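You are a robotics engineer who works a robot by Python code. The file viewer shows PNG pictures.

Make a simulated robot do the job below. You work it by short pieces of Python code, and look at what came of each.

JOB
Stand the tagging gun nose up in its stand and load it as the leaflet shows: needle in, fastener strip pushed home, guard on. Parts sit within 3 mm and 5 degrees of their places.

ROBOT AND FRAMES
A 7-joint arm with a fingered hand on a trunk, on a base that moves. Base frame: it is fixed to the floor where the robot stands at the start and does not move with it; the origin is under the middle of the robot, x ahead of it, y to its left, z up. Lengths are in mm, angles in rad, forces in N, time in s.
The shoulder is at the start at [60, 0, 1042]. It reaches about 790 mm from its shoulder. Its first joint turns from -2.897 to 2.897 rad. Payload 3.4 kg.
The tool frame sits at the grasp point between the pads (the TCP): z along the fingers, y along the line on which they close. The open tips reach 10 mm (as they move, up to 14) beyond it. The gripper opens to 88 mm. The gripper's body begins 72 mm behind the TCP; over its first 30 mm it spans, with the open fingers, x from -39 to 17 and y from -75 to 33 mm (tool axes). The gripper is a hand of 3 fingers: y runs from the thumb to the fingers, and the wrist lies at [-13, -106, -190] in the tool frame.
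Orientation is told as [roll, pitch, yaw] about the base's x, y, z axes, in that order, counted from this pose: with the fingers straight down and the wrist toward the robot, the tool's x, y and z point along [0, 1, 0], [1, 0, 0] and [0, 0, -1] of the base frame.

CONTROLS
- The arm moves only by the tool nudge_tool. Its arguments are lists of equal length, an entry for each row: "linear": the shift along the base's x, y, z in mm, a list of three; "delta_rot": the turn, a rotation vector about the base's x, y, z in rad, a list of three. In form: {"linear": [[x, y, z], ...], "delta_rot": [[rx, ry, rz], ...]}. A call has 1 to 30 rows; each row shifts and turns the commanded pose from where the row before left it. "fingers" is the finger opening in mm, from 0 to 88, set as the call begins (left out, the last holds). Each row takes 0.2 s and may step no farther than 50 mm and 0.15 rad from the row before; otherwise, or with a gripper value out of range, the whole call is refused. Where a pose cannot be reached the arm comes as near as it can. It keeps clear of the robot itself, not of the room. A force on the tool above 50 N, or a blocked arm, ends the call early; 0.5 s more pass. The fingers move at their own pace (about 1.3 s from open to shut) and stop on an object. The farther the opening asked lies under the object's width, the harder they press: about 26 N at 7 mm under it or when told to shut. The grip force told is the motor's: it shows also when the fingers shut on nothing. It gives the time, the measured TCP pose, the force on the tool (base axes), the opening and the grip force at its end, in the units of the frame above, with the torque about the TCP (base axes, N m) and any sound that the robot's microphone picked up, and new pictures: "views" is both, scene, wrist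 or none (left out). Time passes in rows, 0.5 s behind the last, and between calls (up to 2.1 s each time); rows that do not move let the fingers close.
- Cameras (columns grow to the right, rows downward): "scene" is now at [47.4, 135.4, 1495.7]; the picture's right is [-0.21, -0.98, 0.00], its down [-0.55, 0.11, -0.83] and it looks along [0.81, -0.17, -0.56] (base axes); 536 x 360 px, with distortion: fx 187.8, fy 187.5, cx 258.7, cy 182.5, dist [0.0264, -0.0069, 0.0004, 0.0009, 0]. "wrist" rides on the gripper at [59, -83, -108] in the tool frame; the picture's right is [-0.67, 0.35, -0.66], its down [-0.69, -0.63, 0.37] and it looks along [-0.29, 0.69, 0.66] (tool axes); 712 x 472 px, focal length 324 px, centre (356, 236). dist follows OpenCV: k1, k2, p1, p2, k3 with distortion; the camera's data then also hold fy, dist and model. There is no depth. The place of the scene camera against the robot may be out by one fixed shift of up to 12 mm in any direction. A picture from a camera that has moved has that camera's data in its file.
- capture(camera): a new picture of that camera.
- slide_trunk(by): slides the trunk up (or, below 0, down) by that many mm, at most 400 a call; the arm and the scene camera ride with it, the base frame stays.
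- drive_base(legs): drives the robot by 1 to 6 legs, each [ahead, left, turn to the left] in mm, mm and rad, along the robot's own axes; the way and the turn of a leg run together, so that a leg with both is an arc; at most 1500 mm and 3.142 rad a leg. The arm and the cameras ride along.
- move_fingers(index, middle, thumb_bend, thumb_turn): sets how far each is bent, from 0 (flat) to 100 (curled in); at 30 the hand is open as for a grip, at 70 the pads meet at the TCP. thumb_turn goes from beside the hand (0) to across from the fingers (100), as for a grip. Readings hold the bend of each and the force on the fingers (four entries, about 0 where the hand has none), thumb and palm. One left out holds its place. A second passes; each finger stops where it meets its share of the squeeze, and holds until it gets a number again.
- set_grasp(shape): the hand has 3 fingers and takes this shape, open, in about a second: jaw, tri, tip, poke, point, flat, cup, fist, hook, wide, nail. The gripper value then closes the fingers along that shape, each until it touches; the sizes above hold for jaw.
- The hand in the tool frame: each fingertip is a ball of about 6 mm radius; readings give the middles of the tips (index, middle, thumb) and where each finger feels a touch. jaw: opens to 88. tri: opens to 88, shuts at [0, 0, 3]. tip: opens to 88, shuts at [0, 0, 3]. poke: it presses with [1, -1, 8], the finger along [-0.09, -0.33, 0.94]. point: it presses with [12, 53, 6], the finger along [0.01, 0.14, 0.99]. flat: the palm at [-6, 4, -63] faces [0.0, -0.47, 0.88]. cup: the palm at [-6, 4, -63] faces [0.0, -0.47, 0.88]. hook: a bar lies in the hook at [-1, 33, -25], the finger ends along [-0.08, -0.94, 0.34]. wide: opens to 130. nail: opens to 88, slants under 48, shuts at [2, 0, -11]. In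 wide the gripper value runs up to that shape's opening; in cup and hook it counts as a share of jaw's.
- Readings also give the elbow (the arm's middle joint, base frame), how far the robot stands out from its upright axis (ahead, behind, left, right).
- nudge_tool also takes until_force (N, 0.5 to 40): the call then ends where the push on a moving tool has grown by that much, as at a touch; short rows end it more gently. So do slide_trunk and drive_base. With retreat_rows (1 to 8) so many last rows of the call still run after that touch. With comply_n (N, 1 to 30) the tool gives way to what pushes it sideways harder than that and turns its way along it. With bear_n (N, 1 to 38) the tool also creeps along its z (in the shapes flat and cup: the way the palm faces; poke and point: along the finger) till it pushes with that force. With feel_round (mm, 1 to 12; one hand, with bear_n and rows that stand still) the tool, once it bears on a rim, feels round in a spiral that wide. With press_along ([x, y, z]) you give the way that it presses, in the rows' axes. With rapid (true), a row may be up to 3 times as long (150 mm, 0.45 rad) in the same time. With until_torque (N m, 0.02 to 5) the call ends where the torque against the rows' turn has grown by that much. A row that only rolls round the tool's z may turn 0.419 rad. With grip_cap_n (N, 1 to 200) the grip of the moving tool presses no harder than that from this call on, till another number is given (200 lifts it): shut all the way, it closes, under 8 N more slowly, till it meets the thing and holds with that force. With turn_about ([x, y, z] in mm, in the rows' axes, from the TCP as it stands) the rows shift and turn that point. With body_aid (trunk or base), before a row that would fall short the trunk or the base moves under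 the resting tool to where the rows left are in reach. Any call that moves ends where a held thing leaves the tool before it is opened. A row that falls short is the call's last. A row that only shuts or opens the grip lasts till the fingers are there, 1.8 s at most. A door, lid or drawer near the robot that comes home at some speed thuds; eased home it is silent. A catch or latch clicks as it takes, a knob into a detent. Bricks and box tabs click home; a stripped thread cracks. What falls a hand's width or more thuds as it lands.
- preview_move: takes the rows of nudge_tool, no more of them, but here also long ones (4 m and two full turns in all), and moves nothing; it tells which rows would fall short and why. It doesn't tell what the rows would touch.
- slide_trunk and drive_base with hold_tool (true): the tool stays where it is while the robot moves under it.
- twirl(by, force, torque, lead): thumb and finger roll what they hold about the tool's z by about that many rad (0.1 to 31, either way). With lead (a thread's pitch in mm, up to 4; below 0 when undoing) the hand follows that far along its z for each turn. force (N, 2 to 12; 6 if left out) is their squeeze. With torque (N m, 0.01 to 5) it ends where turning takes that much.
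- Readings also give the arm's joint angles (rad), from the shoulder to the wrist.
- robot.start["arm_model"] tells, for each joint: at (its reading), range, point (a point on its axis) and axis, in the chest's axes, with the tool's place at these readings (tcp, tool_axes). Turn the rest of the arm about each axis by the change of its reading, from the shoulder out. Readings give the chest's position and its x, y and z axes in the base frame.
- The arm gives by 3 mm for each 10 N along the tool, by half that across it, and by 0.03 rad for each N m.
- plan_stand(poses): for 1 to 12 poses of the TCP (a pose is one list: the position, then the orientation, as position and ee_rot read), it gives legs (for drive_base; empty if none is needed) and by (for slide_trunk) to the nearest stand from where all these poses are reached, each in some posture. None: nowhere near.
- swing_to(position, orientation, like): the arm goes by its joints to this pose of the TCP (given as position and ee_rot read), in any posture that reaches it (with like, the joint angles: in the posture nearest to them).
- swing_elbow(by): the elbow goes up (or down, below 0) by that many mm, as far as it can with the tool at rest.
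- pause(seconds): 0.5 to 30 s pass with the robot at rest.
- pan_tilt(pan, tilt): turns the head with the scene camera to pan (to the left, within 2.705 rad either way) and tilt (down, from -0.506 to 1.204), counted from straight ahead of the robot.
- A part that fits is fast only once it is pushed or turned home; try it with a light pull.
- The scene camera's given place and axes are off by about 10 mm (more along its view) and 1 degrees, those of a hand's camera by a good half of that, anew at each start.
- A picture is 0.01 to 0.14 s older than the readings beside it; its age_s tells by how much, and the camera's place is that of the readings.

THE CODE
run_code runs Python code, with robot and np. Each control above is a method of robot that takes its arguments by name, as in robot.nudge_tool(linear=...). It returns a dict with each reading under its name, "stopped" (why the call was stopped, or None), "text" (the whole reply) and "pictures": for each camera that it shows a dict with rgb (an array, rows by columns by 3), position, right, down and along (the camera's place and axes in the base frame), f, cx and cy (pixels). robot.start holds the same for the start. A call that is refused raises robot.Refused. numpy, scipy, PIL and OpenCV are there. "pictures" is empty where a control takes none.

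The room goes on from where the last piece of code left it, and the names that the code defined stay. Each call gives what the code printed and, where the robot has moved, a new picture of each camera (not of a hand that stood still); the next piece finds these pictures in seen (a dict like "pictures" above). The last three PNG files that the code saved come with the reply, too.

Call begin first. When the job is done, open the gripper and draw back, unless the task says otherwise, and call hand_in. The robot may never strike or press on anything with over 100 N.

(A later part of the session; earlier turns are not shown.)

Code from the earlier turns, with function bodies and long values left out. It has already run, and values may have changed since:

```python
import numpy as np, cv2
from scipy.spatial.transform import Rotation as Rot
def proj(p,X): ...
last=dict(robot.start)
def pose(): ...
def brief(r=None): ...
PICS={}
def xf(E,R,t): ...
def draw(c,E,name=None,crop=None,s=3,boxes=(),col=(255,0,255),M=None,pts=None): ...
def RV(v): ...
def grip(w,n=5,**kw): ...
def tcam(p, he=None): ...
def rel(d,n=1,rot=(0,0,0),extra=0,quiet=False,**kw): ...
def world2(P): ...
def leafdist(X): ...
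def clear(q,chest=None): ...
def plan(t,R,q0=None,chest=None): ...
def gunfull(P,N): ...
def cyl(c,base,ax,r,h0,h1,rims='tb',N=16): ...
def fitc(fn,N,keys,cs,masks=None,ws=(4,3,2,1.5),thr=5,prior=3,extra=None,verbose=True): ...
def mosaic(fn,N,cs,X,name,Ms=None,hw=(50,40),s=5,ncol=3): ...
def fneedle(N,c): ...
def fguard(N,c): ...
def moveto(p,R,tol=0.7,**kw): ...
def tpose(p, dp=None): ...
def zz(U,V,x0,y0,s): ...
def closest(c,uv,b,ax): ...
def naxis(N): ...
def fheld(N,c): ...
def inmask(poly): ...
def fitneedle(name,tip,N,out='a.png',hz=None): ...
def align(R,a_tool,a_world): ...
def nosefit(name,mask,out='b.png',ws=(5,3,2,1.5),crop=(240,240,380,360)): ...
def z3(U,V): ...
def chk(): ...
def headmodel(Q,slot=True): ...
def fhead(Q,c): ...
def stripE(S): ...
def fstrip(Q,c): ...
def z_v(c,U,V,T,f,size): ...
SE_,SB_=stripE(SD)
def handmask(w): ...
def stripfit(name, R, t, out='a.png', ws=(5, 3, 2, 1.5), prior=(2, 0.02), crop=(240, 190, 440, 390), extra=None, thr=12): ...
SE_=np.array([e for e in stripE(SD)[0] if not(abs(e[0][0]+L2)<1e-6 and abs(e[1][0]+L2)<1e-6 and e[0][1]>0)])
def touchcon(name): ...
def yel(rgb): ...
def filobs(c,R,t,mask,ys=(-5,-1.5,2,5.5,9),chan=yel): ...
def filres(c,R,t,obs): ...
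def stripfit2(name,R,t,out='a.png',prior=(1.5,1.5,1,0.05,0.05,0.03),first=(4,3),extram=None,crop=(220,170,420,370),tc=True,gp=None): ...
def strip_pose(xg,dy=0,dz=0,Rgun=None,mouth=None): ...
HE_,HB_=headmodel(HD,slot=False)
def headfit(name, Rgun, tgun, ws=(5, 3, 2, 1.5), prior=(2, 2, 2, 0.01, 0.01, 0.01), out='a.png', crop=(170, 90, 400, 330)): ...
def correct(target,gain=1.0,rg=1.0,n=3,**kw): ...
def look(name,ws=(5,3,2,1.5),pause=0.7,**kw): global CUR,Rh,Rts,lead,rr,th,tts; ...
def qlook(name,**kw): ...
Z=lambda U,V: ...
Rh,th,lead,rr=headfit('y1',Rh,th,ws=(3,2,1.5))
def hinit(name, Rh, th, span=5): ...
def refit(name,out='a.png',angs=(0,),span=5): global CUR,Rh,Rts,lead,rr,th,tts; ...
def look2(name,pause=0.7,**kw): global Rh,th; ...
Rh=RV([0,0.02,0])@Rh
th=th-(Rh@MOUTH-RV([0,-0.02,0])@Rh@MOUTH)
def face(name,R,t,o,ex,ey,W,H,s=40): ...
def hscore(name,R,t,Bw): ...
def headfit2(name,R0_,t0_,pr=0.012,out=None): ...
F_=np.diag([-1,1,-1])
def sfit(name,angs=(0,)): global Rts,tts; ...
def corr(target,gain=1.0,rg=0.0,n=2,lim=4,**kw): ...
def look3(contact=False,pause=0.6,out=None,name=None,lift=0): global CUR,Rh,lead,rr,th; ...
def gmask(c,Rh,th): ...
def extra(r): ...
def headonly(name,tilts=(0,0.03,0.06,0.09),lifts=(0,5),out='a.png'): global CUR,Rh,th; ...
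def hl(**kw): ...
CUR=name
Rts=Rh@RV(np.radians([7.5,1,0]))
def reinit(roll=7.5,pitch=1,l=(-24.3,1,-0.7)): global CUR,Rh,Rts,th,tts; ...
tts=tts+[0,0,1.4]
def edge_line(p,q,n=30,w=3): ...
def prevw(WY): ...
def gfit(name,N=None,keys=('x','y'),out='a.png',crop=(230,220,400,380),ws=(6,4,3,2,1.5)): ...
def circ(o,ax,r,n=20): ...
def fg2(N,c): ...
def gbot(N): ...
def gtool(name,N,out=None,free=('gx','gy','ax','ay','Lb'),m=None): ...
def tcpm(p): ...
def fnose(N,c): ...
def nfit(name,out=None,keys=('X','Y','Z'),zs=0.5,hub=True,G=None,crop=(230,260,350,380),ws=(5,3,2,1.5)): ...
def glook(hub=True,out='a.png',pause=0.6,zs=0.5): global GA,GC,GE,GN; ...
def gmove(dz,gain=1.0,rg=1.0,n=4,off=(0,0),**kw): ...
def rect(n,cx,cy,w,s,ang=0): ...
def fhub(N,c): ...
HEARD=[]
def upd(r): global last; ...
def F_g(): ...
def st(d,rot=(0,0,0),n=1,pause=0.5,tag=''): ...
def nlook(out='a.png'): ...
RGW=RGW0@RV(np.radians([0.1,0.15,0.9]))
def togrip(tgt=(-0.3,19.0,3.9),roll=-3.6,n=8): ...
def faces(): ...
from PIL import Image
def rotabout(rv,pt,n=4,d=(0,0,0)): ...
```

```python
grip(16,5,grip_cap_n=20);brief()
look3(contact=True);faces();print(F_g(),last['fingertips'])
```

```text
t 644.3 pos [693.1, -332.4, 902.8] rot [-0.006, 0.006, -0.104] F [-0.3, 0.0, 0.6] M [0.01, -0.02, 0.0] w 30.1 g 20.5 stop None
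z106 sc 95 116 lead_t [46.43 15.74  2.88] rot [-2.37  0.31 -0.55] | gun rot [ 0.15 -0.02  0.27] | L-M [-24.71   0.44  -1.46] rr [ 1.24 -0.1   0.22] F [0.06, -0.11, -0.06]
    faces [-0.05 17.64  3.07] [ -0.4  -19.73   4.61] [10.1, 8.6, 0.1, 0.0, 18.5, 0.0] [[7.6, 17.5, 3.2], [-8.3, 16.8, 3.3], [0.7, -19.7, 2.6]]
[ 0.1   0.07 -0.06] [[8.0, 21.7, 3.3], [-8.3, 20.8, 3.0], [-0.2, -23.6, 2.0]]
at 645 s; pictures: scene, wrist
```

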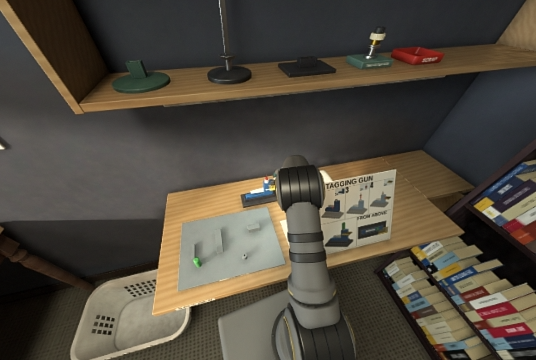

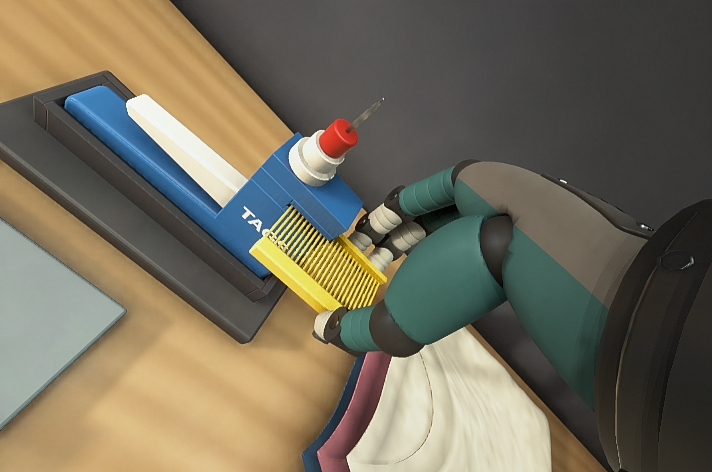

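```python
P00=np.array(last['position']);YAW=0;PIT=0
def gunrot(): return Rot.from_matrix(RGW.T@PICS[CUR]['tR']@Rh).as_rotvec()*57.3
def pstep(dx=-1.1,ky=0.8,kp=0.5,ff=0.35):
    global YAW,PIT
    F=F_g();Fn=F[0]-dx*1.2
    fzt=max(0.4,(64*Fn-130)/156+0.7)
    dz=-np.clip((fzt-F[2])/1.6,-0.3,0.9)
    dy=np.clip(F[1]*0.4,-0.5,0.5)
    yaw=np.clip(-(rr[2]-0.2)*ky+(ff if dx<0 else 0),-1,1.5);pit=np.clip(-(rr[1]-0.4)*kp,-0.8,0.4)
    if abs(PIT+pit)>4: pit=0
    if abs(YAW+yaw)>9: yaw=0
    YAW+=yaw;PIT+=pit
    rv=RGW@np.radians([0,pit,yaw]);n0=len(HEARD)
    rotabout(rv,[0,17,3],n=2,d=(dx,dy,dz))
    look3(contact=True);faces();print('    F_g',F_g(),'YAW %.1f PIT %.1f'%(YAW,PIT),'pos',(np.array(last['position'])-P00)@RGW)
    fz=min((tts+Rts@[15.5,18.7,0])[2],(tts+Rts@[15.5,-18.7,0])[2])
    return len(HEARD)==n0 and fz>0.7 and gunrot()[1]>-1.5
for i in range(4):
    if not pstep(): break
```

```text
z107 sc 95 111 lead_t [46.31 15.86  2.63] rot [-2.23  0.7  -0.4 ] | gun rot [ 0.54 -0.04  0.16] | L-M [-24.72   0.28  -1.52] rr [0.77 0.32 0.63] F [0.16, -0.3, 0.32]
    faces [-0.18 17.64  3.14] [ -0.43 -19.73   4.6 ] [10.1, 8.5, 0.0, 0.0, 18.6, 0.1] [[8.2, 16.6, 3.0], [-8.6, 17.3, 2.6], [-0.8, -19.6, 1.7]]
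    F_g [0.28 0.19 0.32] YAW 0.3 PIT 0.3 pos [ 0.  -0.  -0.4]
z108 sc 94 108 lead_t [45.88 16.1   2.41] rot [-2.07  0.9  -0.01] | gun rot [ 0.6  -0.08  0.12] | L-M [-24.66   0.37  -1.7 ] rr [0.62 0.56 0.17] F [-0.25, -2.71, 0.77]
    faces [-0.61 17.57  3.09] [ -0.61 -19.81   4.44] [10.4, 8.4, 0.1, 0.0, 18.6, 0.0] [[8.1, 16.9, 3.6], [-9.0, 16.5, 3.6], [0.2, -20.3, 1.6]]
    F_g [2.72 0.04 0.77] YAW 0.3 PIT 0.3 pos [-0.55 -0.47 -0.7 ]
z109 sc 93 112 lead_t [45.63 16.27  2.27] rot [-2.43  0.89  0.17] | gun rot [ 0.33 -0.29  0.2 ] | L-M [-24.71   0.51  -1.6 ] rr [1.24 0.58 0.2 ] F [-0.08, -4.01, 0.9]
    faces [-0.87 17.6   2.93] [ -0.74 -19.77   4.51] [10.5, 8.2, 0.0, 0.0, 18.8, 0.0] [[8.1, 16.5, 3.0], [-8.2, 16.5, 2.8], [0.5, -20.4, 2.7]]
    F_g [4.   0.34 0.9 ] YAW 0.7 PIT 0.2 pos [-1.5  -1.07 -0.89]
z110 sc 95 108 lead_t [45.16 16.36  1.86] rot [-1.75  1.88  0.24] | gun rot [ 0.25 -0.05  0.28] | L-M [-24.63   0.33  -1.23] rr [0.81 1.28 0.34] F [-0.85, -4.16, 2.21]
    faces [-1.32 17.64  3.35] [ -1.15 -19.74   4.49] [10.0, 8.7, 0.0, 0.1, 18.6, 0.1] [[6.9, 17.8, 3.2], [-8.2, 16.6, 2.8], [-1.1, -19.6, 2.4]]
    F_g [ 4.22 -0.39  2.22] YAW 1.1 PIT 0.1 pos [-1.62 -0.89 -1.29]
at 650 s; pictures: scene, wrist
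```

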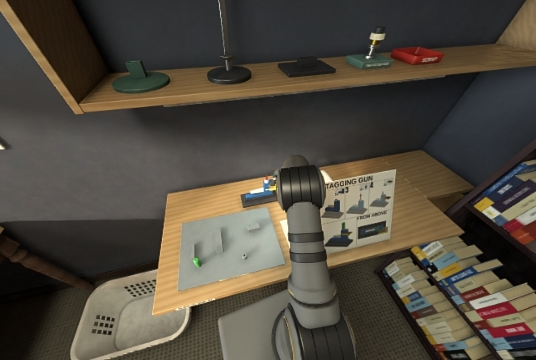

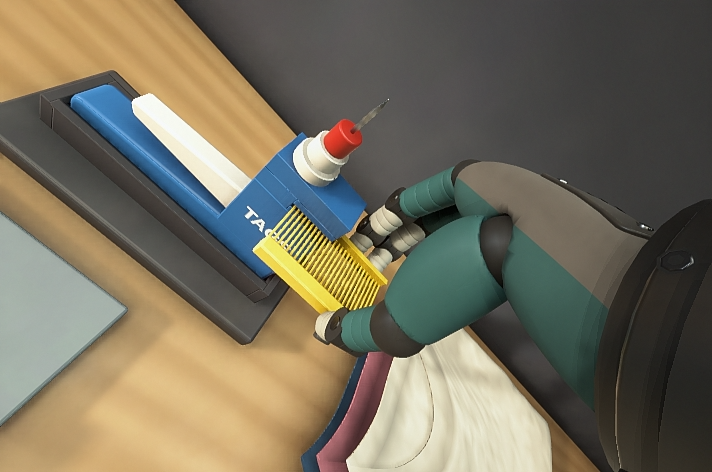

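```python
for i in range(5):
    if not pstep(): break
```

```text
z111 sc 91 106 lead_t [44.8  16.45  1.55] rot [-1.72  2.39  0.28] | gun rot [ 0.03 -0.02  0.32] | L-M [-24.62   0.63  -1.46] rr [0.99 1.25 0.49] F [-0.63, -5.37, 1.89]
    faces [-1.67 17.71  3.45] [ -1.47 -19.67   4.56] [10.0, 8.6, 0.0, 0.1, 18.8, 0.0] [[7.3, 18.3, 3.2], [-7.3, 17.1, 3.5], [-1.8, -20.8, 2.2]]
    F_g [ 5.4  -0.05  1.9 ] YAW 1.3 PIT -0.3 pos [-1.52  0.14 -0.8 ]
z112 sc 91 104 lead_t [44.69 16.59  1.61] rot [-1.78  2.21  0.41] | gun rot [0.12 0.03 0.08] | L-M [-24.6    0.58  -1.52] rr [1.03 1.02 0.42] F [-0.77, -6.14, 2.24]
    faces [-1.79 17.74  3.37] [ -1.5  -19.64   4.52] [10.1, 8.6, 0.1, 0.0, 18.8, 0.1] [[6.8, 18.1, 4.2], [-8.0, 16.9, 3.0], [-1.0, -19.8, 1.4]]
    F_g [ 6.18 -0.11  2.25] YAW 1.4 PIT -0.7 pos [-1.59 -0.17 -0.9 ]
z113 sc 92 102 lead_t [44.55 16.49  0.9 ] rot [-1.63  3.06  0.37] | gun rot [ 0.11 -0.16  0.34] | L-M [-24.65   0.48  -1.34] rr [0.89 1.26 0.38] F [-0.83, -7.15, 2.7]
    faces [-1.89 17.67  3.35] [ -1.62 -19.71   4.4 ] [10.3, 8.7, 0.0, 0.1, 18.9, 0.0] [[6.7, 18.3, 2.9], [-7.7, 17.8, 2.4], [-1.1, -19.7, 1.4]]
    F_g [ 7.19 -0.06  2.71] YAW 1.6 PIT -1.1 pos [-1.99 -0.21 -0.6 ]
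z114 sc 89 100 lead_t [44.15 16.58  0.26] rot [-2.13  3.43  0.54] | gun rot [ 0.4  -0.01  0.42] | L-M [-24.7    0.36  -1.  ] rr [0.87 1.48 0.14] F [-0.21, -9.32, 3.37]
    faces [-2.28 17.65  2.99] [ -1.89 -19.73   4.37] [10.7, 9.1, 0.0, 0.1, 19.2, 0.0] [[6.1, 18.2, 3.0], [-8.3, 16.8, 2.7], [-1.1, -20.0, 1.7]]
    F_g [9.29 0.78 3.38] YAW 1.8 PIT -1.5 pos [-2.52  0.12 -2.01]
z115 sc 93 105 lead_t [43.87 16.66 -0.53] rot [-2.39  4.11  1.08] | gun rot [ 0.17 -0.2   0.64] | L-M [-24.71   0.4   -0.87] rr [1.61 1.56 0.04] F [-1.52, -10.43, 4.3]
    faces [-2.53 17.32  2.75] [ -1.77 -20.05   4.29] [10.9, 9.2, 0.0, 0.0, 20.2, 0.1] [[6.6, 17.3, 3.6], [-7.3, 17.1, 2.8], [-0.5, -19.9, 2.9]]
    F_g [10.52 -0.39  4.32] YAW 2.2 PIT -2.0 pos [-2.88  0.69 -1.91]
at 656 s; pictures: scene, wrist
```

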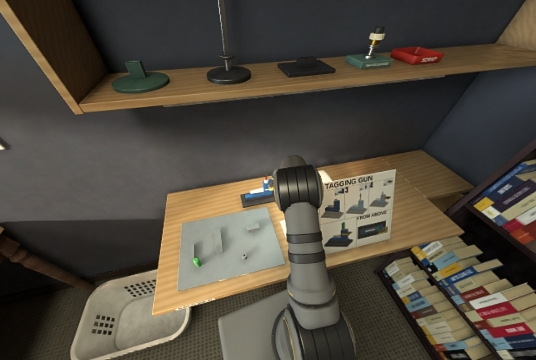

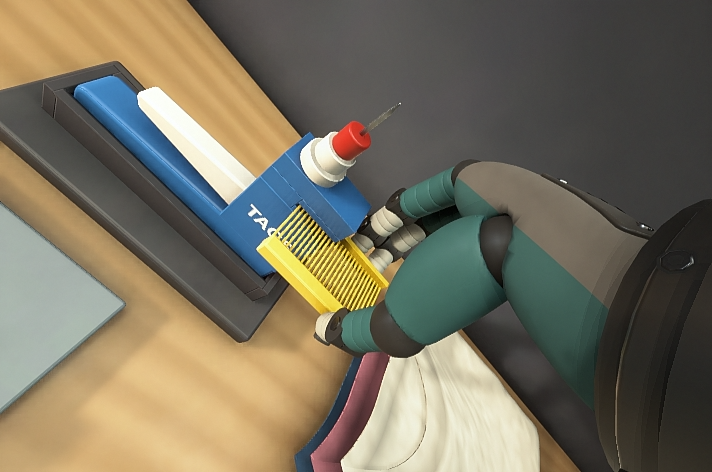

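```python
for i in range(4):
    if not pstep(dx=-1.2) or F_g()[0]>16: break
```

```text
z116 sc 89 120 lead_t [43.4  17.05 -1.26] rot [-2.44  4.9   1.65] | gun rot [0.03 0.13 1.17] | L-M [-24.58   0.97  -1.24] rr [ 1.53  1.38 -0.7 ] F [-0.87, -10.9, 5.06]
    faces [-2.95 17.25  2.67] [ -1.81 -20.1    4.22] [11.4, 9.2, 0.1, 0.0, 20.0, 0.0] [[6.7, 17.6, 2.9], [-7.6, 17.2, 3.0], [-0.5, -20.1, 1.6]]
    F_g [10.92  0.31  5.07] YAW 2.7 PIT -2.6 pos [-4.02 -0.02 -0.71]
z117 sc 90 101 lead_t [42.42 17.88 -1.21] rot [-2.49  4.79  2.77] | gun rot [ 0.38 -0.36  0.43] | L-M [-24.67   0.46  -1.03] rr [1.31 1.51 0.06] F [-1.15, -12.6, 5.42]
    faces [-3.94 17.17  2.65] [ -2.06 -20.15   4.2 ] [11.9, 9.0, 0.0, 0.0, 20.6, 0.0] [[6.0, 18.0, 2.9], [-8.9, 16.6, 2.6], [-0.7, -20.0, 2.4]]
    F_g [12.64  0.21  5.44] YAW 3.7 PIT -3.1 pos [-4.23  0.05 -1.71]
z118 sc 90 127 lead_t [42.01 18.05 -1.83] rot [-2.5   5.67  3.05] | gun rot [ 0.1  -0.04  1.11] | L-M [-24.52   0.37  -0.77] rr [ 1.73  1.27 -0.59] F [-1.94, -12.56, 5.35]
    faces [-4.28 17.13  2.76] [ -2.21 -20.18   4.28] [11.6, 8.8, 0.1, 0.0, 20.5, 0.1] [[5.4, 17.4, 2.4], [-7.8, 16.5, 2.8], [-1.6, -20.0, 2.5]]
    F_g [12.68 -0.58  5.38] YAW 4.2 PIT -3.6 pos [-4.37  0.43 -1.91]
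z119 sc 93 115 lead_t [41.1  18.44 -2.29] rot [-2.77  5.86  3.8 ] | gun rot [-0.   -0.15  1.26] | L-M [-24.54   0.35  -0.56] rr [ 1.97  1.35 -0.72] F [-1.79, -13.21, 5.38]
    faces [-5.15 16.93  2.46] [ -2.59 -20.34   4.14] [12.4, 8.5, 0.1, 0.0, 20.8, 0.0] [[6.0, 18.4, 3.5], [-7.8, 17.3, 2.7], [-1.4, -19.2, 2.4]]
    F_g [13.32 -0.37  5.41] YAW 5.2 PIT -3.6 pos [-6.23 -0.06 -2.11]
at 662 s; pictures: scene, wrist
```

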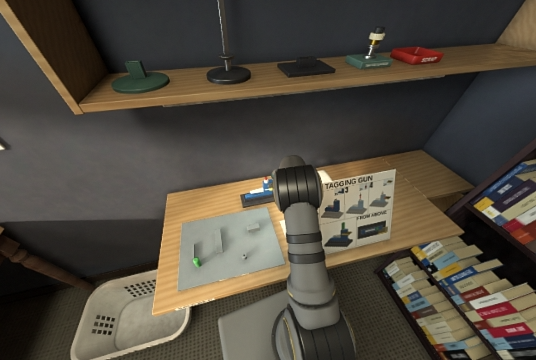

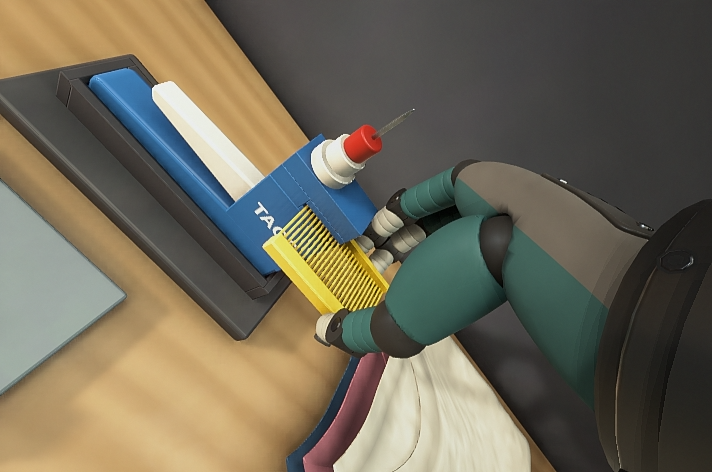

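```python
print(HEARD)
for k,p in PICS.items():
    r=p.get('read',{})
    if r and (r.get('heard') or 585<r.get('time',0)<625): print(k,r.get('time'),r.get('heard'),r.get('mean force'),r.get('position'))
print(last['text'])
p=PICS[CUR];c=tcam(p);draw(c,np.concatenate([xf(HE_,Rh,th),xf(SE_,Rts,tts)]),'a.png',(240,150,420,320),7,[(Rh,th,lo,hi) for lo,hi in HB_]+[(Rts,tts,lo,hi) for lo,hi in SB_])
Image.fromarray(p['rgb']).crop((240,150,420,320)).resize((1260,1190),Image.BICUBIC).save('b.png')
```

```text
[(561.0, 'pop'), (607.9, 'snap')]
k2 561.0 pop [-1.15, -0.61, -1.46] [728.6, -282.4, 961.3]
k5 588.8 None [0.1, -0.17, 0.05] [490.5, 79.7, 843.6]
h28 598.2 None [0.13, -0.66, 0.22] [720.4, -280.2, 985.2]
h29 600.9 None [0.4, -0.41, -0.08] [718.0, -281.6, 955.8]
h30 603.3 None [0.18, 0.03, -0.23] [718.6, -282.3, 942.3]
k6 606.8 None [0.5, -0.19, -0.42] [718.7, -282.3, 942.4]
k7 608.4 None [0.33, -0.69, 2.58] [718.9, -282.3, 942.0]
k8 617.3 None [0.06, -0.14, -1.02] [719.8, -281.3, 944.5]
h31 624.8 None [0.21, -0.34, -0.15] [720.2, -280.0, 939.6]
time: 661.6
position: [693.7, -326.2, 900.7]
ee_rot: [-0.081, 0.005, -0.029]
ft_force: [-1.5, -12.7, 5.0]
mean force: [-1.79, -13.21, 5.38]
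moment: [-0.03, -0.03, -0.2]
gripper_width: 29.4
grip_force: 20.3
shape: tri
bend: [57.0, 58.0, 60.0, 100.0]
finger forces: [12.4, 8.5, 0.1, 0.0, 20.8, 0.0]
fingertips: [[5.5, 20.5, 2.9], [-8.4, 19.8, 3.0], [-0.8, -24.8, 2.4]]
touch: [[6.0, 18.4, 3.5], [-7.8, 17.3, 2.7], [-1.4, -19.2, 2.4]]
joint angles: [0.15, 0.775, -0.283, 1.541, -2.124, -0.342, 1.96]
elbow: [364.8, -199.5, 1271.2]
trunk travel left (down, up): [-580.0, 10.0]
robot x, y, heading: [98.1, -156.5, 0.001]
stands out: [645.0, 246.0, 266.0, 264.0]
chest position: [99.4, -159.1, 1106.2]
chest axes: [[1.0, -0.0029, 0.0007], [0.0029, 1.0, 0.0012], [-0.0007, -0.0012, 1.0]]
head pan, tilt: [-0.349, 0.798]
at 662 s; pictures: a.png, b.png
```

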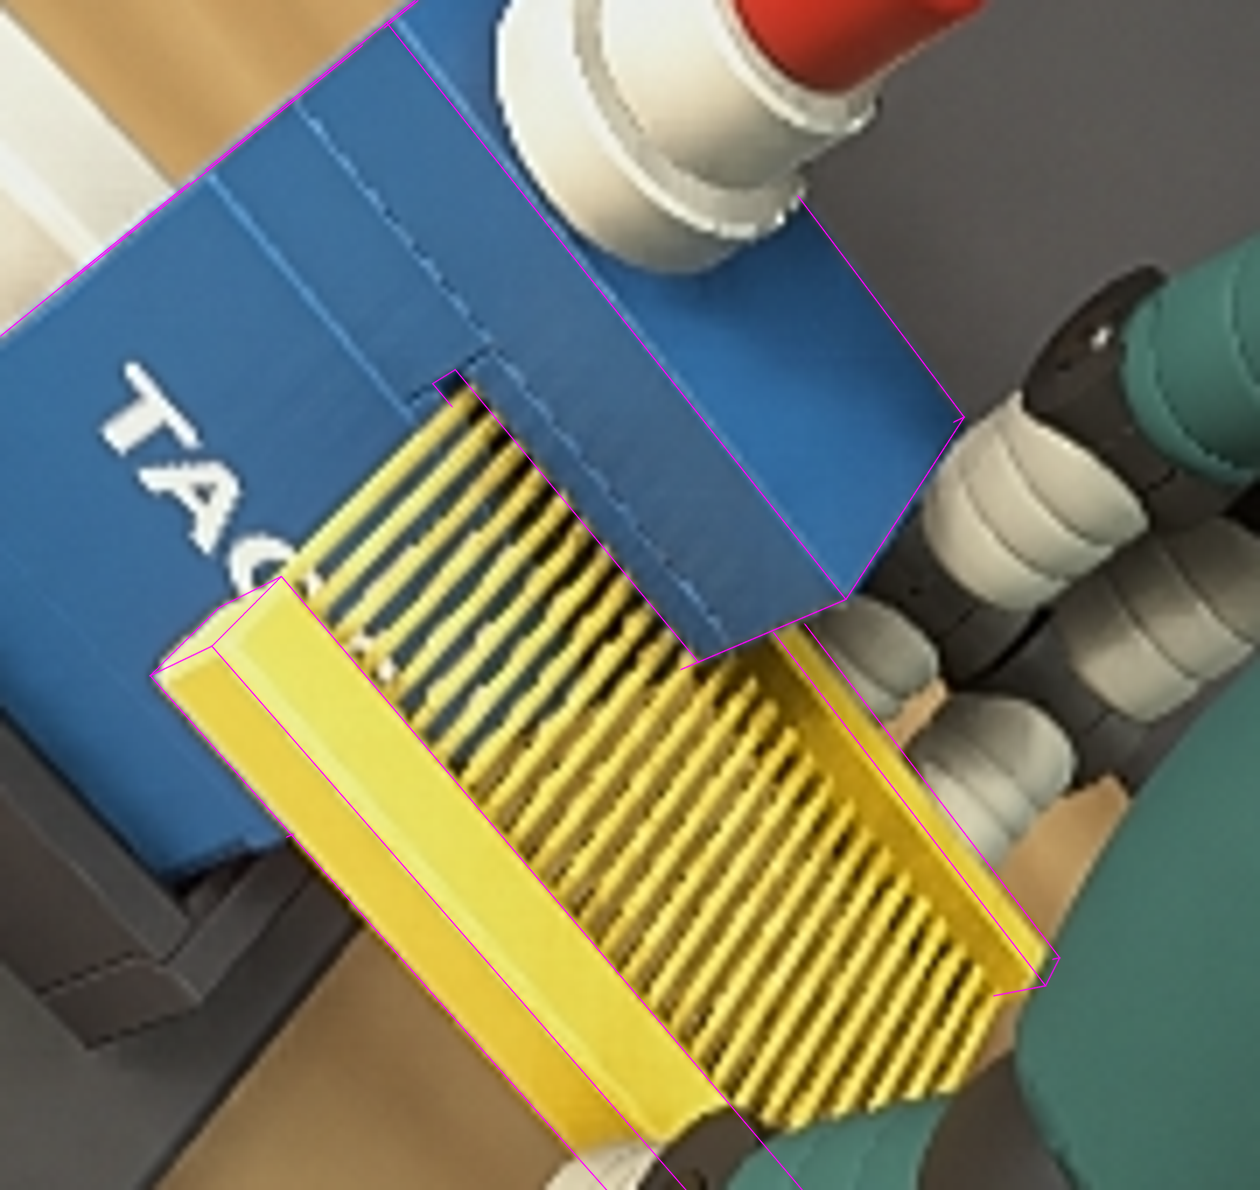

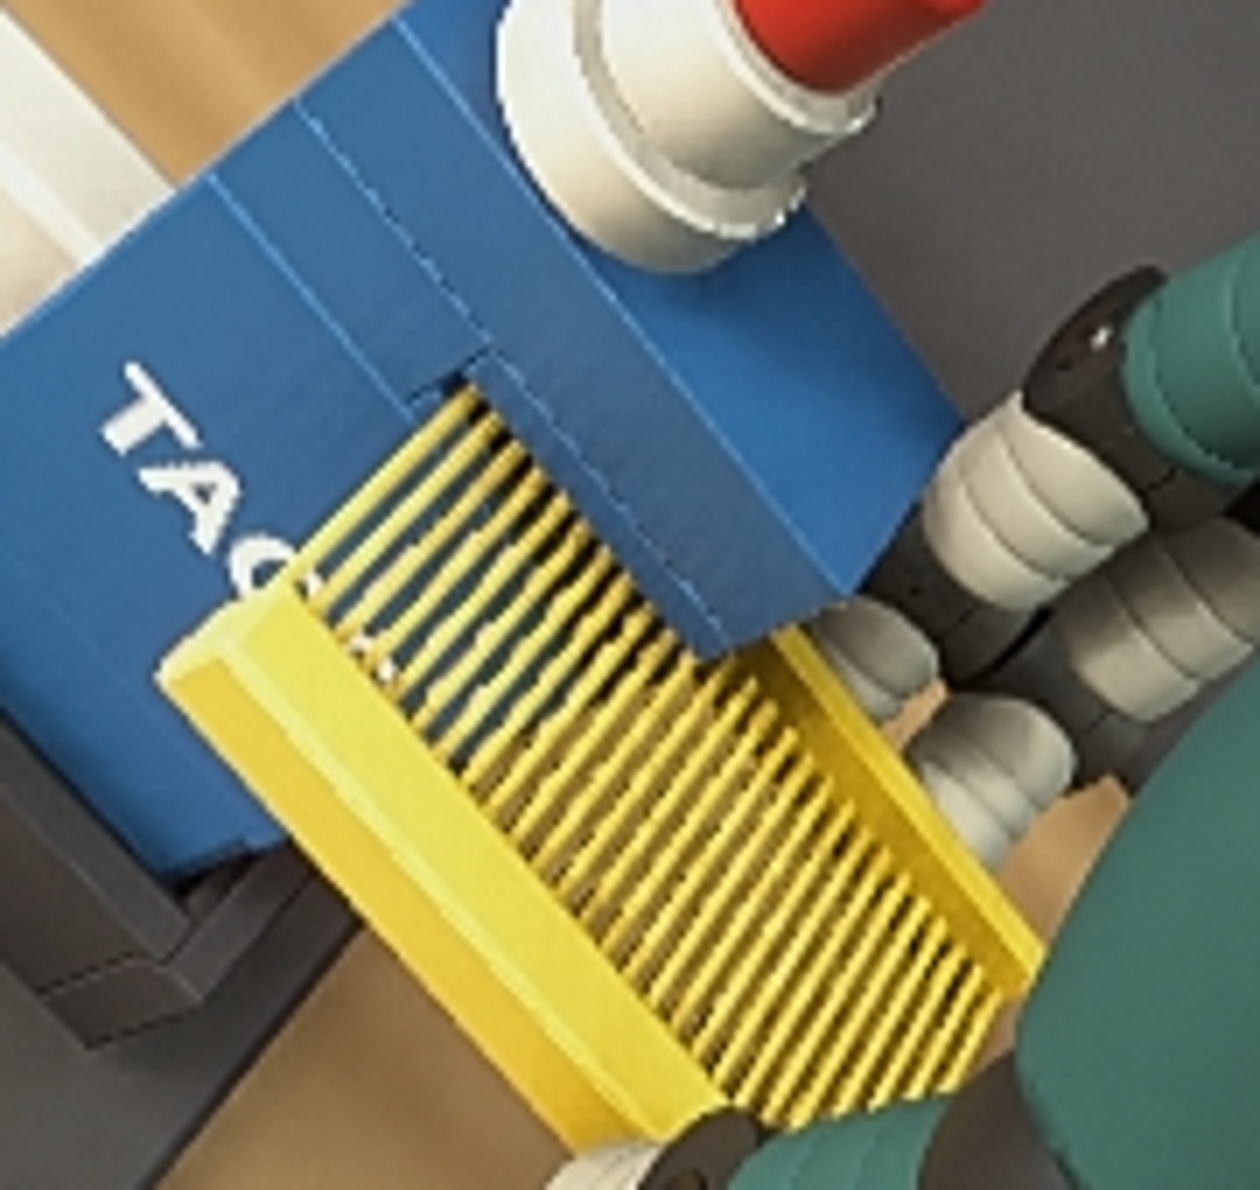

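```python
for k,p in PICS.items():
    r=p.get('read',{})
    if r and r.get('time',0)>380: print(k,r.get('time'),r.get('mean force'),r.get('position'),r.get('ee_rot'),r.get('gripper_width'),r.get('heard') or '')
```

```text
899.1] [-0.013, 0.021, -0.097] 23.4 
z63 407.8 [0.32, 0.71, -1.15] [692.3, -329.1, 900.5] [-0.014, 0.02, -0.098] 20.4 
z64 410.0 [0.23, 0.58, -0.68] [693.9, -328.8, 896.5] [-0.014, 0.02, -0.098] 20.4 
z65 412.2 [0.33, 0.94, -0.55] [693.3, -329.5, 891.4] [-0.014, 0.02, -0.098] 20.4 
z66 414.1 [0.52, 0.21, -0.33] [691.9, -332.0, 888.9] [-0.014, 0.02, -0.098] 20.4 
z67 415.5 [0.06, 0.65, 0.41] [691.2, -333.0, 886.2] [-0.014, 0.02, -0.098] 20.4 
z68 419.1 [-0.1, -0.04, -0.04] [691.2, -333.0, 886.2] [-0.014, 0.02, -0.098] 56.4 
z69 422.9 [0.11, 0.08, 0.01] [692.7, -333.5, 897.4] [-0.01, -0.07, -0.101] 56.4 
z70 426.7 [0.06, -0.37, -0.28] [692.9, -335.1, 898.8] [-0.01, -0.07, -0.101] 31.6 
z71 429.1 [0.23, -0.13, 0.26] [692.9, -333.6, 899.1] [-0.01, -0.009, -0.102] 31.6 
z72 430.9 [0.17, 0.16, -0.26] [692.9, -333.5, 899.3] [-0.01, -0.009, -0.102] 33.5 
z73 433.5 [-0.21, -0.02, 0.13] [692.8, -333.5, 899.4] [-0.01, -0.009, -0.102] 41.3 
z74 437.1 [0.22, 0.19, 0.19] [692.3, -333.0, 900.5] [-0.01, -0.076, -0.103] 55.2 
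z75 440.2 [0.18, -0.07, -0.15] [692.3, -333.0, 900.5] [-0.01, -0.076, -0.103] 32.6 
z76 442.5 [0.21, 0.35, 0.03] [692.3, -333.5, 900.3] [-0.013, -0.019, -0.102] 31.7 
z77 444.3 [-0.55, -0.01, 0.44] [692.3, -333.5, 900.4] [-0.013, -0.021, -0.102] 28.0 
z78 445.6 [0.49, -0.42, 0.03] [692.3, -333.5, 900.4] [-0.013, -0.021, -0.102] 27.5 
z79 446.7 [0.44, -0.93, -0.11] [692.2, -331.8, 900.4] [-0.013, -0.021, -0.102] 27.2 
z80 447.6 [-0.06, -2.5, 0.45] [692.5, -331.6, 900.3] [-0.013, -0.021, -0.103] 27.1 
z81 448.6 [0.1, -3.11, 1.64] [693.7, -331.8, 900.2] [-0.014, -0.021, -0.103] 27.1 
z82 449.6 [-0.13, -5.55, 2.18] [692.0, -331.4, 900.8] [-0.017, -0.023, -0.104] 27.1 
z83 450.6 [-0.25, -6.17, 2.39] [692.6, -331.2, 900.8] [-0.017, -0.023, -0.104] 27.0 
z84 451.7 [-0.58, -6.95, 2.51] [692.2, -331.3, 898.4] [-0.019, -0.023, -0.104] 28.3 
z85 452.7 [-0.8, -7.85, 3.86] [693.2, -329.0, 898.5] [-0.02, -0.024, -0.107] 28.3 
z86 453.7 [-1.05, -9.15, 4.6] [693.3, -329.2, 899.2] [-0.019, -0.025, -0.108] 28.4 
z87 454.5 [-1.2, -9.24, 4.08] [693.4, -329.1, 899.2] [-0.019, -0.025, -0.108] 28.4 
z88 455.5 [-1.03, -11.65, 4.21] [691.9, -328.2, 899.3] [-0.019, -0.025, -0.11] 28.4 
z89 456.5 [-1.31, -12.0, 4.69] [692.4, -327.8, 899.6] [-0.021, -0.024, -0.111] 28.4 
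z90 457.4 [-0.81, -12.94, 5.52] [692.7, -329.0, 898.9] [-0.022, -0.025, -0.11] 28.2 
z91 459.5 [-0.09, -3.7, 1.31] [692.4, -328.8, 898.9] [-0.015, -0.02, -0.104] 28.3 
z92 460.8 [0.43, -1.91, 0.26] [692.8, -330.6, 899.3] [-0.013, -0.02, -0.102] 28.3 
z93 461.5 [0.72, -1.4, -0.23] [692.8, -330.9, 899.0] [-0.013, -0.02, -0.102] 28.2 
z94 462.4 [0.46, -1.95, 0.48] [692.7, -330.9, 899.0] [-0.013, -0.02, -0.102] 28.2 
z95 463.4 [0.38, -0.59, 0.68] [691.7, -330.8, 899.4] [-0.013, -0.02, -0.102] 28.2 
z96 464.2 [0.13, -0.38, 0.16] [692.4, -329.8, 899.5] [-0.015, -0.019, -0.102] 28.2 
z97 466.3 [-0.07, -0.74, 0.14] [692.4, -329.9, 899.6] [-0.013, -0.019, -0.102] 32.0 
z98 469.1 [0.21, 0.0, -0.09] [692.4, -329.7, 899.6] [-0.013, -0.019, -0.102] 47.2 
z99 472.4 [0.2, -0.04, 0.26] [692.0, -333.9, 921.1] [-0.013, -0.019, -0.102] 61.4 
h1 479.9 [0.16, 0.02, 0.37] [719.0, -280.9, 1003.8] [-0.003, -0.005, -0.102] 61.4 
h2 486.1 [0.0, -0.01, -0.19] [491.4, 82.5, 907.1] [-0.001, 0.003, 0.8] 61.4 
h3 488.6 [0.0, 0.26, 0.21] [491.8, 76.4, 871.0] [-0.001, 0.002, 0.8] 47.7 
h4 491.0 [0.54, 0.09, -0.05] [491.1, 79.3, 846.8] [-0.001, 0.002, 0.8] 39.7 
h5 492.1 [-0.03, -0.43, 0.43] [490.5, 79.7, 844.9] [-0.001, 0.002, 0.8] 39.7 
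h6 496.9 [0.31, -0.25, 0.57] [491.2, 78.5, 845.5] [-0.001, 0.002, 0.8] 13.8 
h7 500.5 None [491.2, 80.2, 916.5] [0.004, 0.006, 0.798] 14.3 
h8 506.9 [-0.1, -0.27, -0.15] [717.6, -281.2, 1013.8] [-0.006, -0.004, -0.104] 13.8 
h9 507.5 [0.11, -0.14, -0.11] [717.6, -281.1, 1013.8] [-0.006, -0.004, -0.104] 13.8 
h10 509.2 [-0.38, 0.41, -0.03] [718.1, -280.0, 1011.7] [0.033, -0.02, -0.103] 13.8 
h11 512.3 [-0.2, 0.43, -0.21] [718.7, -280.6, 984.0] [0.031, -0.028, -0.104] 13.8 
h12 515.4 [0.16, -0.44, 0.1] [718.8, -282.2, 972.1] [0.031, -0.028, -0.105] 13.8 
h13 516.4 [0.14, 0.09, -0.11] [718.8, -281.8, 971.7] [0.031, -0.028, -0.105] 13.8 
h14 518.8 [0.24, 0.08, 1.06] [718.3, -280.6, 968.5] [0.031, -0.028, -0.104] 13.9 
h15 519.4 [0.01, 0.03, 0.67] [718.3, -280.6, 968.5] [0.031, -0.028, -0.104] 13.9 
h16 520.9 [0.05, 0.01, -0.17] [719.3, -280.3, 969.4] [0.031, -0.028, -0.104] 13.9 
h17 522.1 [-0.13, 0.1, 0.04] [718.9, -279.8, 969.6] [0.031, -0.028, -0.104] 13.9 
h18 523.4 [-0.16, -0.3, 0.05] [719.8, -281.4, 969.4] [0.031, -0.028, -0.104] 13.9 
h19 525.9 [-0.07, 0.24, -0.35] [719.8, -281.1, 966.1] [0.031, -0.028, -0.104] 13.9 
h20 528.1 [0.17, -0.16, -0.38] [720.0, -280.9, 961.6] [0.031, -0.028, -0.104] 13.9 
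h21 531.0 [0.14, -0.23, 0.9] [721.1, -280.2, 958.6] [0.031, -0.028, -0.105] 14.6 
h22 539.1 [0.25, -0.32, 10.16] [719.7, -282.9, 956.8] [0.032, -0.034, -0.105] 12.9 
h23 546.0 [-0.05, -0.39, -0.33] [720.4, -281.1, 957.8] [0.023, -0.027, -0.106] 13.0 
h24 547.7 [-0.38, -0.04, -1.13] [720.0, -281.0, 959.6] [0.021, -0.027, -0.106] 13.0 
k1 558.1 [-2.74, 0.71, 2.53] [728.9, -281.7, 958.0] [0.025, 0.03, -0.101] 11.4 
k2 561.0 [-1.15, -0.61, -1.46] [728.6, -282.4, 961.3] [0.026, 0.028, -0.105] 11.4 pop
h25 566.7 [-0.29, 0.35, -0.05] [718.7, -282.4, 960.9] [0.025, -0.025, -0.103] 12.1 
h26 569.5 [-0.1, 0.11, 0.08] [719.4, -281.1, 970.9] [0.025, -0.025, -0.103] 11.8 
h27 572.6 [0.14, -0.13, 0.02] [718.9, -280.9, 1016.0] [0.025, -0.025, -0.103] 11.8 
k3 579.1 [0.17, -0.08, 0.01] [492.3, 79.2, 907.3] [-0.003, -0.001, 0.801] 11.8 
k4 584.0 [0.12, 0.07, 0.17] [490.5, 79.7, 843.6] [-0.001, -0.027, 0.802] 12.9 
k5 588.8 [0.1, -0.17, 0.05] [490.5, 79.7, 843.6] [-0.001, -0.027, 0.802] 40.8 
h28 598.2 [0.13, -0.66, 0.22] [720.4, -280.2, 985.2] [-0.001, -0.001, -0.102] 33.5 
h29 600.9 [0.4, -0.41, -0.08] [718.0, -281.6, 955.8] [-0.001, -0.001, -0.102] 33.5 
h30 603.3 [0.18, 0.03, -0.23] [718.6, -282.3, 942.3] [-0.001, -0.001, -0.102] 27.1 
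k6 606.8 [0.5, -0.19, -0.42] [718.7, -282.3, 942.4] [-0.001, -0.001, -0.102] 3.3 
k7 608.4 [0.33, -0.69, 2.58] [718.9, -282.3, 942.0] [-0.001, -0.005, -0.104] 3.3 
k8 617.3 [0.06, -0.14, -1.02] [719.8, -281.3, 944.5] [0.0, -0.002, -0.103] 2.4 
h31 624.8 [0.21, -0.34, -0.15] [720.2, -280.0, 939.6] [0.0, -0.002, -0.103] 34.3 
z100 632.4 [-0.14, -0.25, 0.05] [690.6, -333.9, 924.4] [-0.008, -0.036, -0.101] 54.1 
z101 635.4 [-0.02, 0.16, -0.27] [694.7, -331.1, 900.3] [-0.008, -0.081, -0.106] 54.1 
z102 636.2 [-0.12, -0.16, -0.06] [694.7, -331.1, 900.3] [-0.008, -0.081, -0.106] 54.1 
z103 637.7 [-0.1, 0.11, -0.17] [691.5, -332.3, 902.2] [-0.008, -0.081, -0.106] 54.1 
z104 640.8 [0.01, -0.33, 0.37] [691.6, -332.2, 902.2] [-0.008, -0.081, -0.106] 32.9 
z105 643.1 [0.02, -0.04, -0.07] [693.1, -332.3, 902.7] [-0.006, 0.006, -0.104] 32.9 
z106 644.9 [0.06, -0.11, -0.06] [693.1, -332.4, 902.8] [-0.006, 0.006, -0.104] 30.1 
z107 646.2 [0.16, -0.3, 0.32] [693.1, -332.4, 902.4] [-0.006, 0.005, -0.096] 30.1 
z108 647.3 [-0.25, -2.71, 0.77] [692.7, -331.8, 902.1] [-0.006, 0.004, -0.098] 30.1 
z109 648.7 [-0.08, -4.01, 0.9] [692.2, -330.8, 901.9] [-0.009, 0.004, -0.093] 30.1 
z110 650.1 [-0.85, -4.16, 2.21] [692.4, -330.7, 901.5] [-0.01, 0.001, -0.088] 29.0 
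z111 651.6 [-0.63, -5.37, 1.89] [693.4, -330.9, 902.0] [-0.019, 0.001, -0.084] 28.9 
z112 652.7 [-0.77, -6.14, 2.24] [693.1, -330.8, 901.9] [-0.019, 0.0, -0.087] 28.9 
z113 654.0 [-0.83, -7.15, 2.7] [693.1, -330.4, 902.2] [-0.033, 0.0, -0.084] 28.9 
z114 655.2 [-0.21, -9.32, 3.37] [693.5, -329.9, 900.8] [-0.033, 0.004, -0.084] 28.9 
z115 656.5 [-1.52, -10.43, 4.3] [694.1, -329.6, 900.9] [-0.047, 0.0, -0.073] 29.0 
z116 657.7 [-0.87, -10.9, 5.06] [693.5, -328.4, 902.1] [-0.058, 0.005, -0.067] 29.0 
z117 659.1 [-1.15, -12.6, 5.42] [693.6, -328.2, 901.1] [-0.063, 0.004, -0.047] 29.3 
z118 660.4 [-1.94, -12.56, 5.35] [694.0, -328.1, 900.9] [-0.077, 0.002, -0.042] 29.3 
z119 661.6 [-1.79, -13.21, 5.38] [693.7, -326.2, 900.7] [-0.081, 0.005, -0.029] 29.4
at 662 s; pictures: none, as the robot has not moved
```

```python
import cv2
def rect(name,R,t,y,xr=(-50,45),zr=(70,155),s=8):
    c=tcam(PICS[name]);xs=np.arange(xr[0],xr[1],1/s);zs=np.arange(zr[1],zr[0],-1/s)
    X,Z=np.meshgrid(xs,zs);Pp=np.stack([X,np.full_like(X,y),Z],-1).reshape(-1,3)@R.T+t
    px=proj(c,Pp).reshape(X.shape+(2,)).astype(np.float32)
    return cv2.remap(c['rgb'],px[...,0],px[...,1],cv2.INTER_CUBIC)
SAVE=(Rh.copy(),th.copy(),CUR,Rts.copy(),tts.copy(),lead.copy(),rr.copy())
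ims=[]
for nm in ['z98','z102']:
    headonly(nm,tilts=(0,),lifts=(0,),out=None)
    im=rect(nm,Rh,th,0.58,xr=(-48,-12),zr=(95,155),s=18).copy()
    for z in range(95,155,5): cv2.line(im,(0,(155-z)*18),(im.shape[1],(155-z)*18),(255,0,255),1)
    ims.append(im)
Image.fromarray(np.concatenate(ims,1)).save('a.png')
Rh,th,CUR,Rts,tts,lead,rr=SAVE
```

```text
z98 sc 94 gun rot [-0.11  0.19  0.32] mouth shift [-2.06  1.48 -0.66] heel shift [-2.34  0.57 -0.22] F [0.21, 0.0, -0.09]
z102 sc 99 gun rot [-0.04 -0.05  0.65] mouth shift [-1.03  1.48 -0.27] heel shift [-0.94 -0.09 -0.39] F [-0.12, -0.16, -0.06]
at 662 s; pictures: a.png
```

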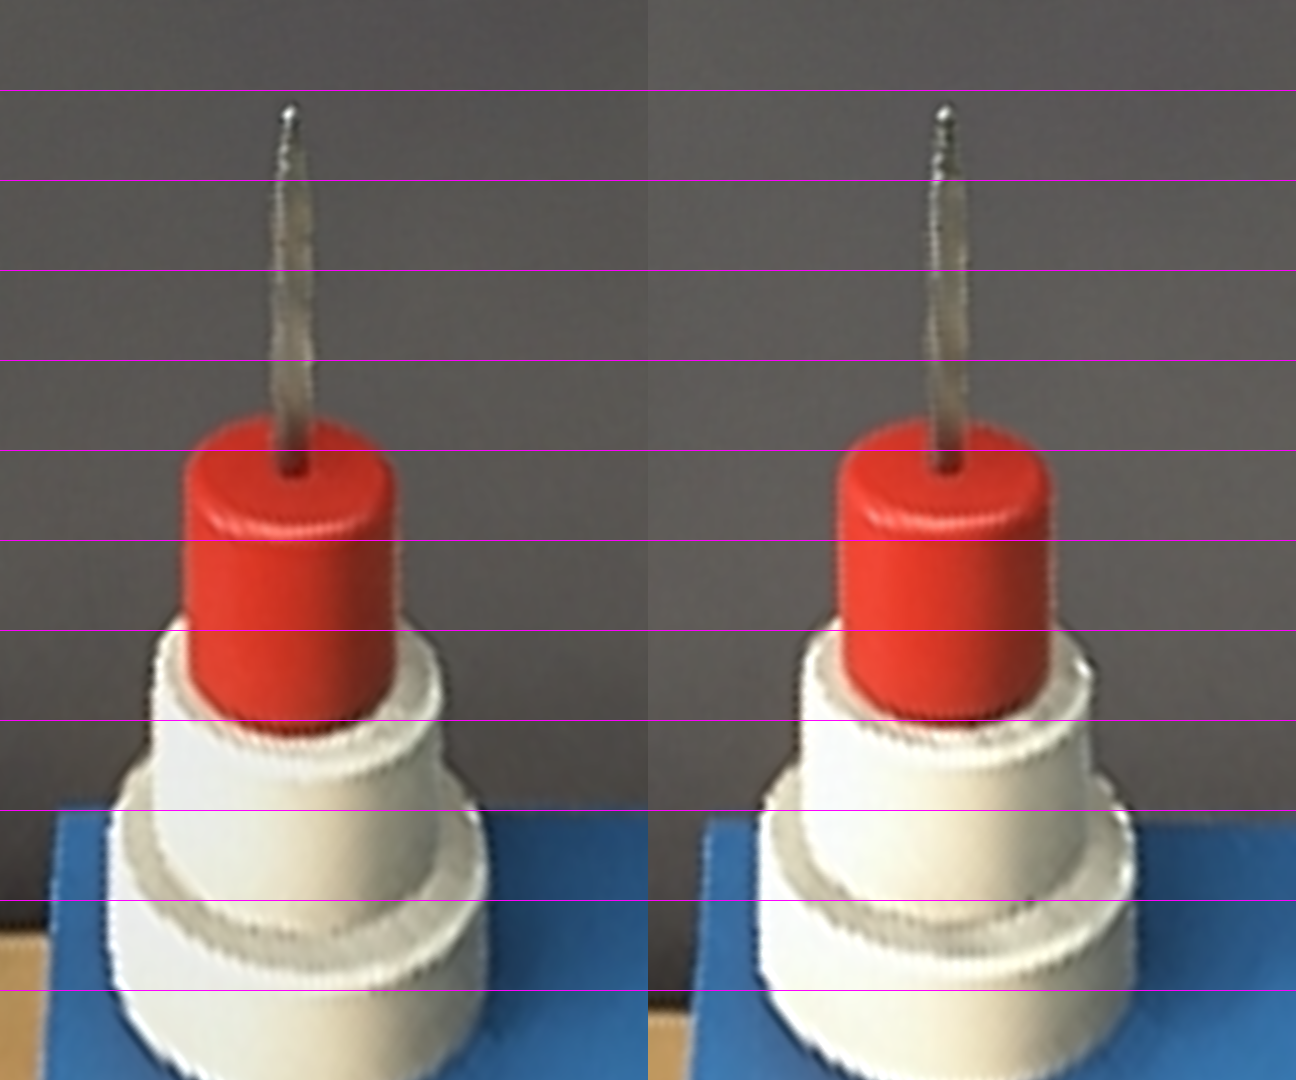

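```python
grip(14,3,grip_cap_n=27);brief()
look3(contact=True);faces();print(F_g())
for i in range(3):
    if not pstep(dx=-1.3,ky=0.4,ff=0.1,kp=0.2) or F_g()[0]>16: break
```

```text
t 662.3 pos [693.8, -325.9, 900.6] rot [-0.081, 0.005, -0.028] F [-2.6, -12.7, 5.2] M [-0.05, -0.03, -0.19] w 27.8 g 25.7 stop None
z120 sc 95 120 lead_t [40.79 18.3  -2.15] rot [-2.72  5.8   3.9 ] | gun rot [ 0.12 -0.2   1.18] | L-M [-24.49  -0.08  -0.35] rr [ 1.8   1.34 -0.75] F [-1.52, -12.92, 5.63]
    faces [-5.46 16.71  2.55] [ -2.84 -20.57   4.19] [15.0, 11.0, 0.0, 0.0, 25.6, 0.1] [[5.8, 17.4, 3.1], [-7.8, 15.7, 2.4], [-2.4, -21.2, 1.8]]
[13.   -0.12  5.65]
z121 sc 96 114 lead_t [40.49 18.7  -2.53] rot [-3.3   6.04  4.38] | gun rot [ 0.17 -0.21  1.39] | L-M [-24.52   0.06  -0.14] rr [ 2.3   1.39 -0.78] F [-1.33, -13.98, 6.07]
    faces [-5.73 16.74  2.38] [ -2.77 -20.48   4.37] [16.0, 11.0, 0.0, 0.1, 25.9, 0.0] [[6.3, 18.2, 3.5], [-7.9, 15.8, 2.7], [-1.9, -20.9, 2.0]]
    F_g [14.03  0.18  6.09] YAW 5.7 PIT -3.8 pos [-6.29  0.53 -2.52]
z122 sc 96 96 lead_t [40.18 19.2  -1.9 ] rot [-3.14  5.37  5.04] | gun rot [ 0.6  -0.68  0.53] | L-M [-24.48   0.03  -0.47] rr [ 1.91  1.46 -0.03] F [-1.56, -14.63, 6.15]
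    faces [-6.07 16.69  2.48] [ -2.69 -20.51   4.37] [16.2, 11.0, 0.0, 0.1, 26.1, 0.0] [[5.9, 17.8, 2.8], [-7.7, 16.8, 3.3], [-1.9, -21.2, 1.6]]
    F_g [14.7   0.02  6.17] YAW 6.2 PIT -3.8 pos [-5.27 -0.55 -0.5 ]
z123 sc 94 96 lead_t [39.88 18.62 -2.6 ] rot [-3.31  5.9   4.67] | gun rot [ 0.32 -0.51  0.86] | L-M [-24.6    0.06  -0.14] rr [ 2.32  1.82 -0.04] F [-1.77, -16.44, 7.02]
    faces [-6.34 16.43  2.21] [ -3.19 -20.79   4.2 ] [16.2, 10.9, 0.0, 0.1, 25.4, 0.0] [[6.0, 17.3, 3.7], [-9.2, 16.1, 2.3], [-2.6, -21.1, 2.3]]
    F_g [16.52  0.    7.05] YAW 6.4 PIT -3.8 pos [-5.61 -0.19 -1.01]
at 667 s; pictures: scene, wrist
```

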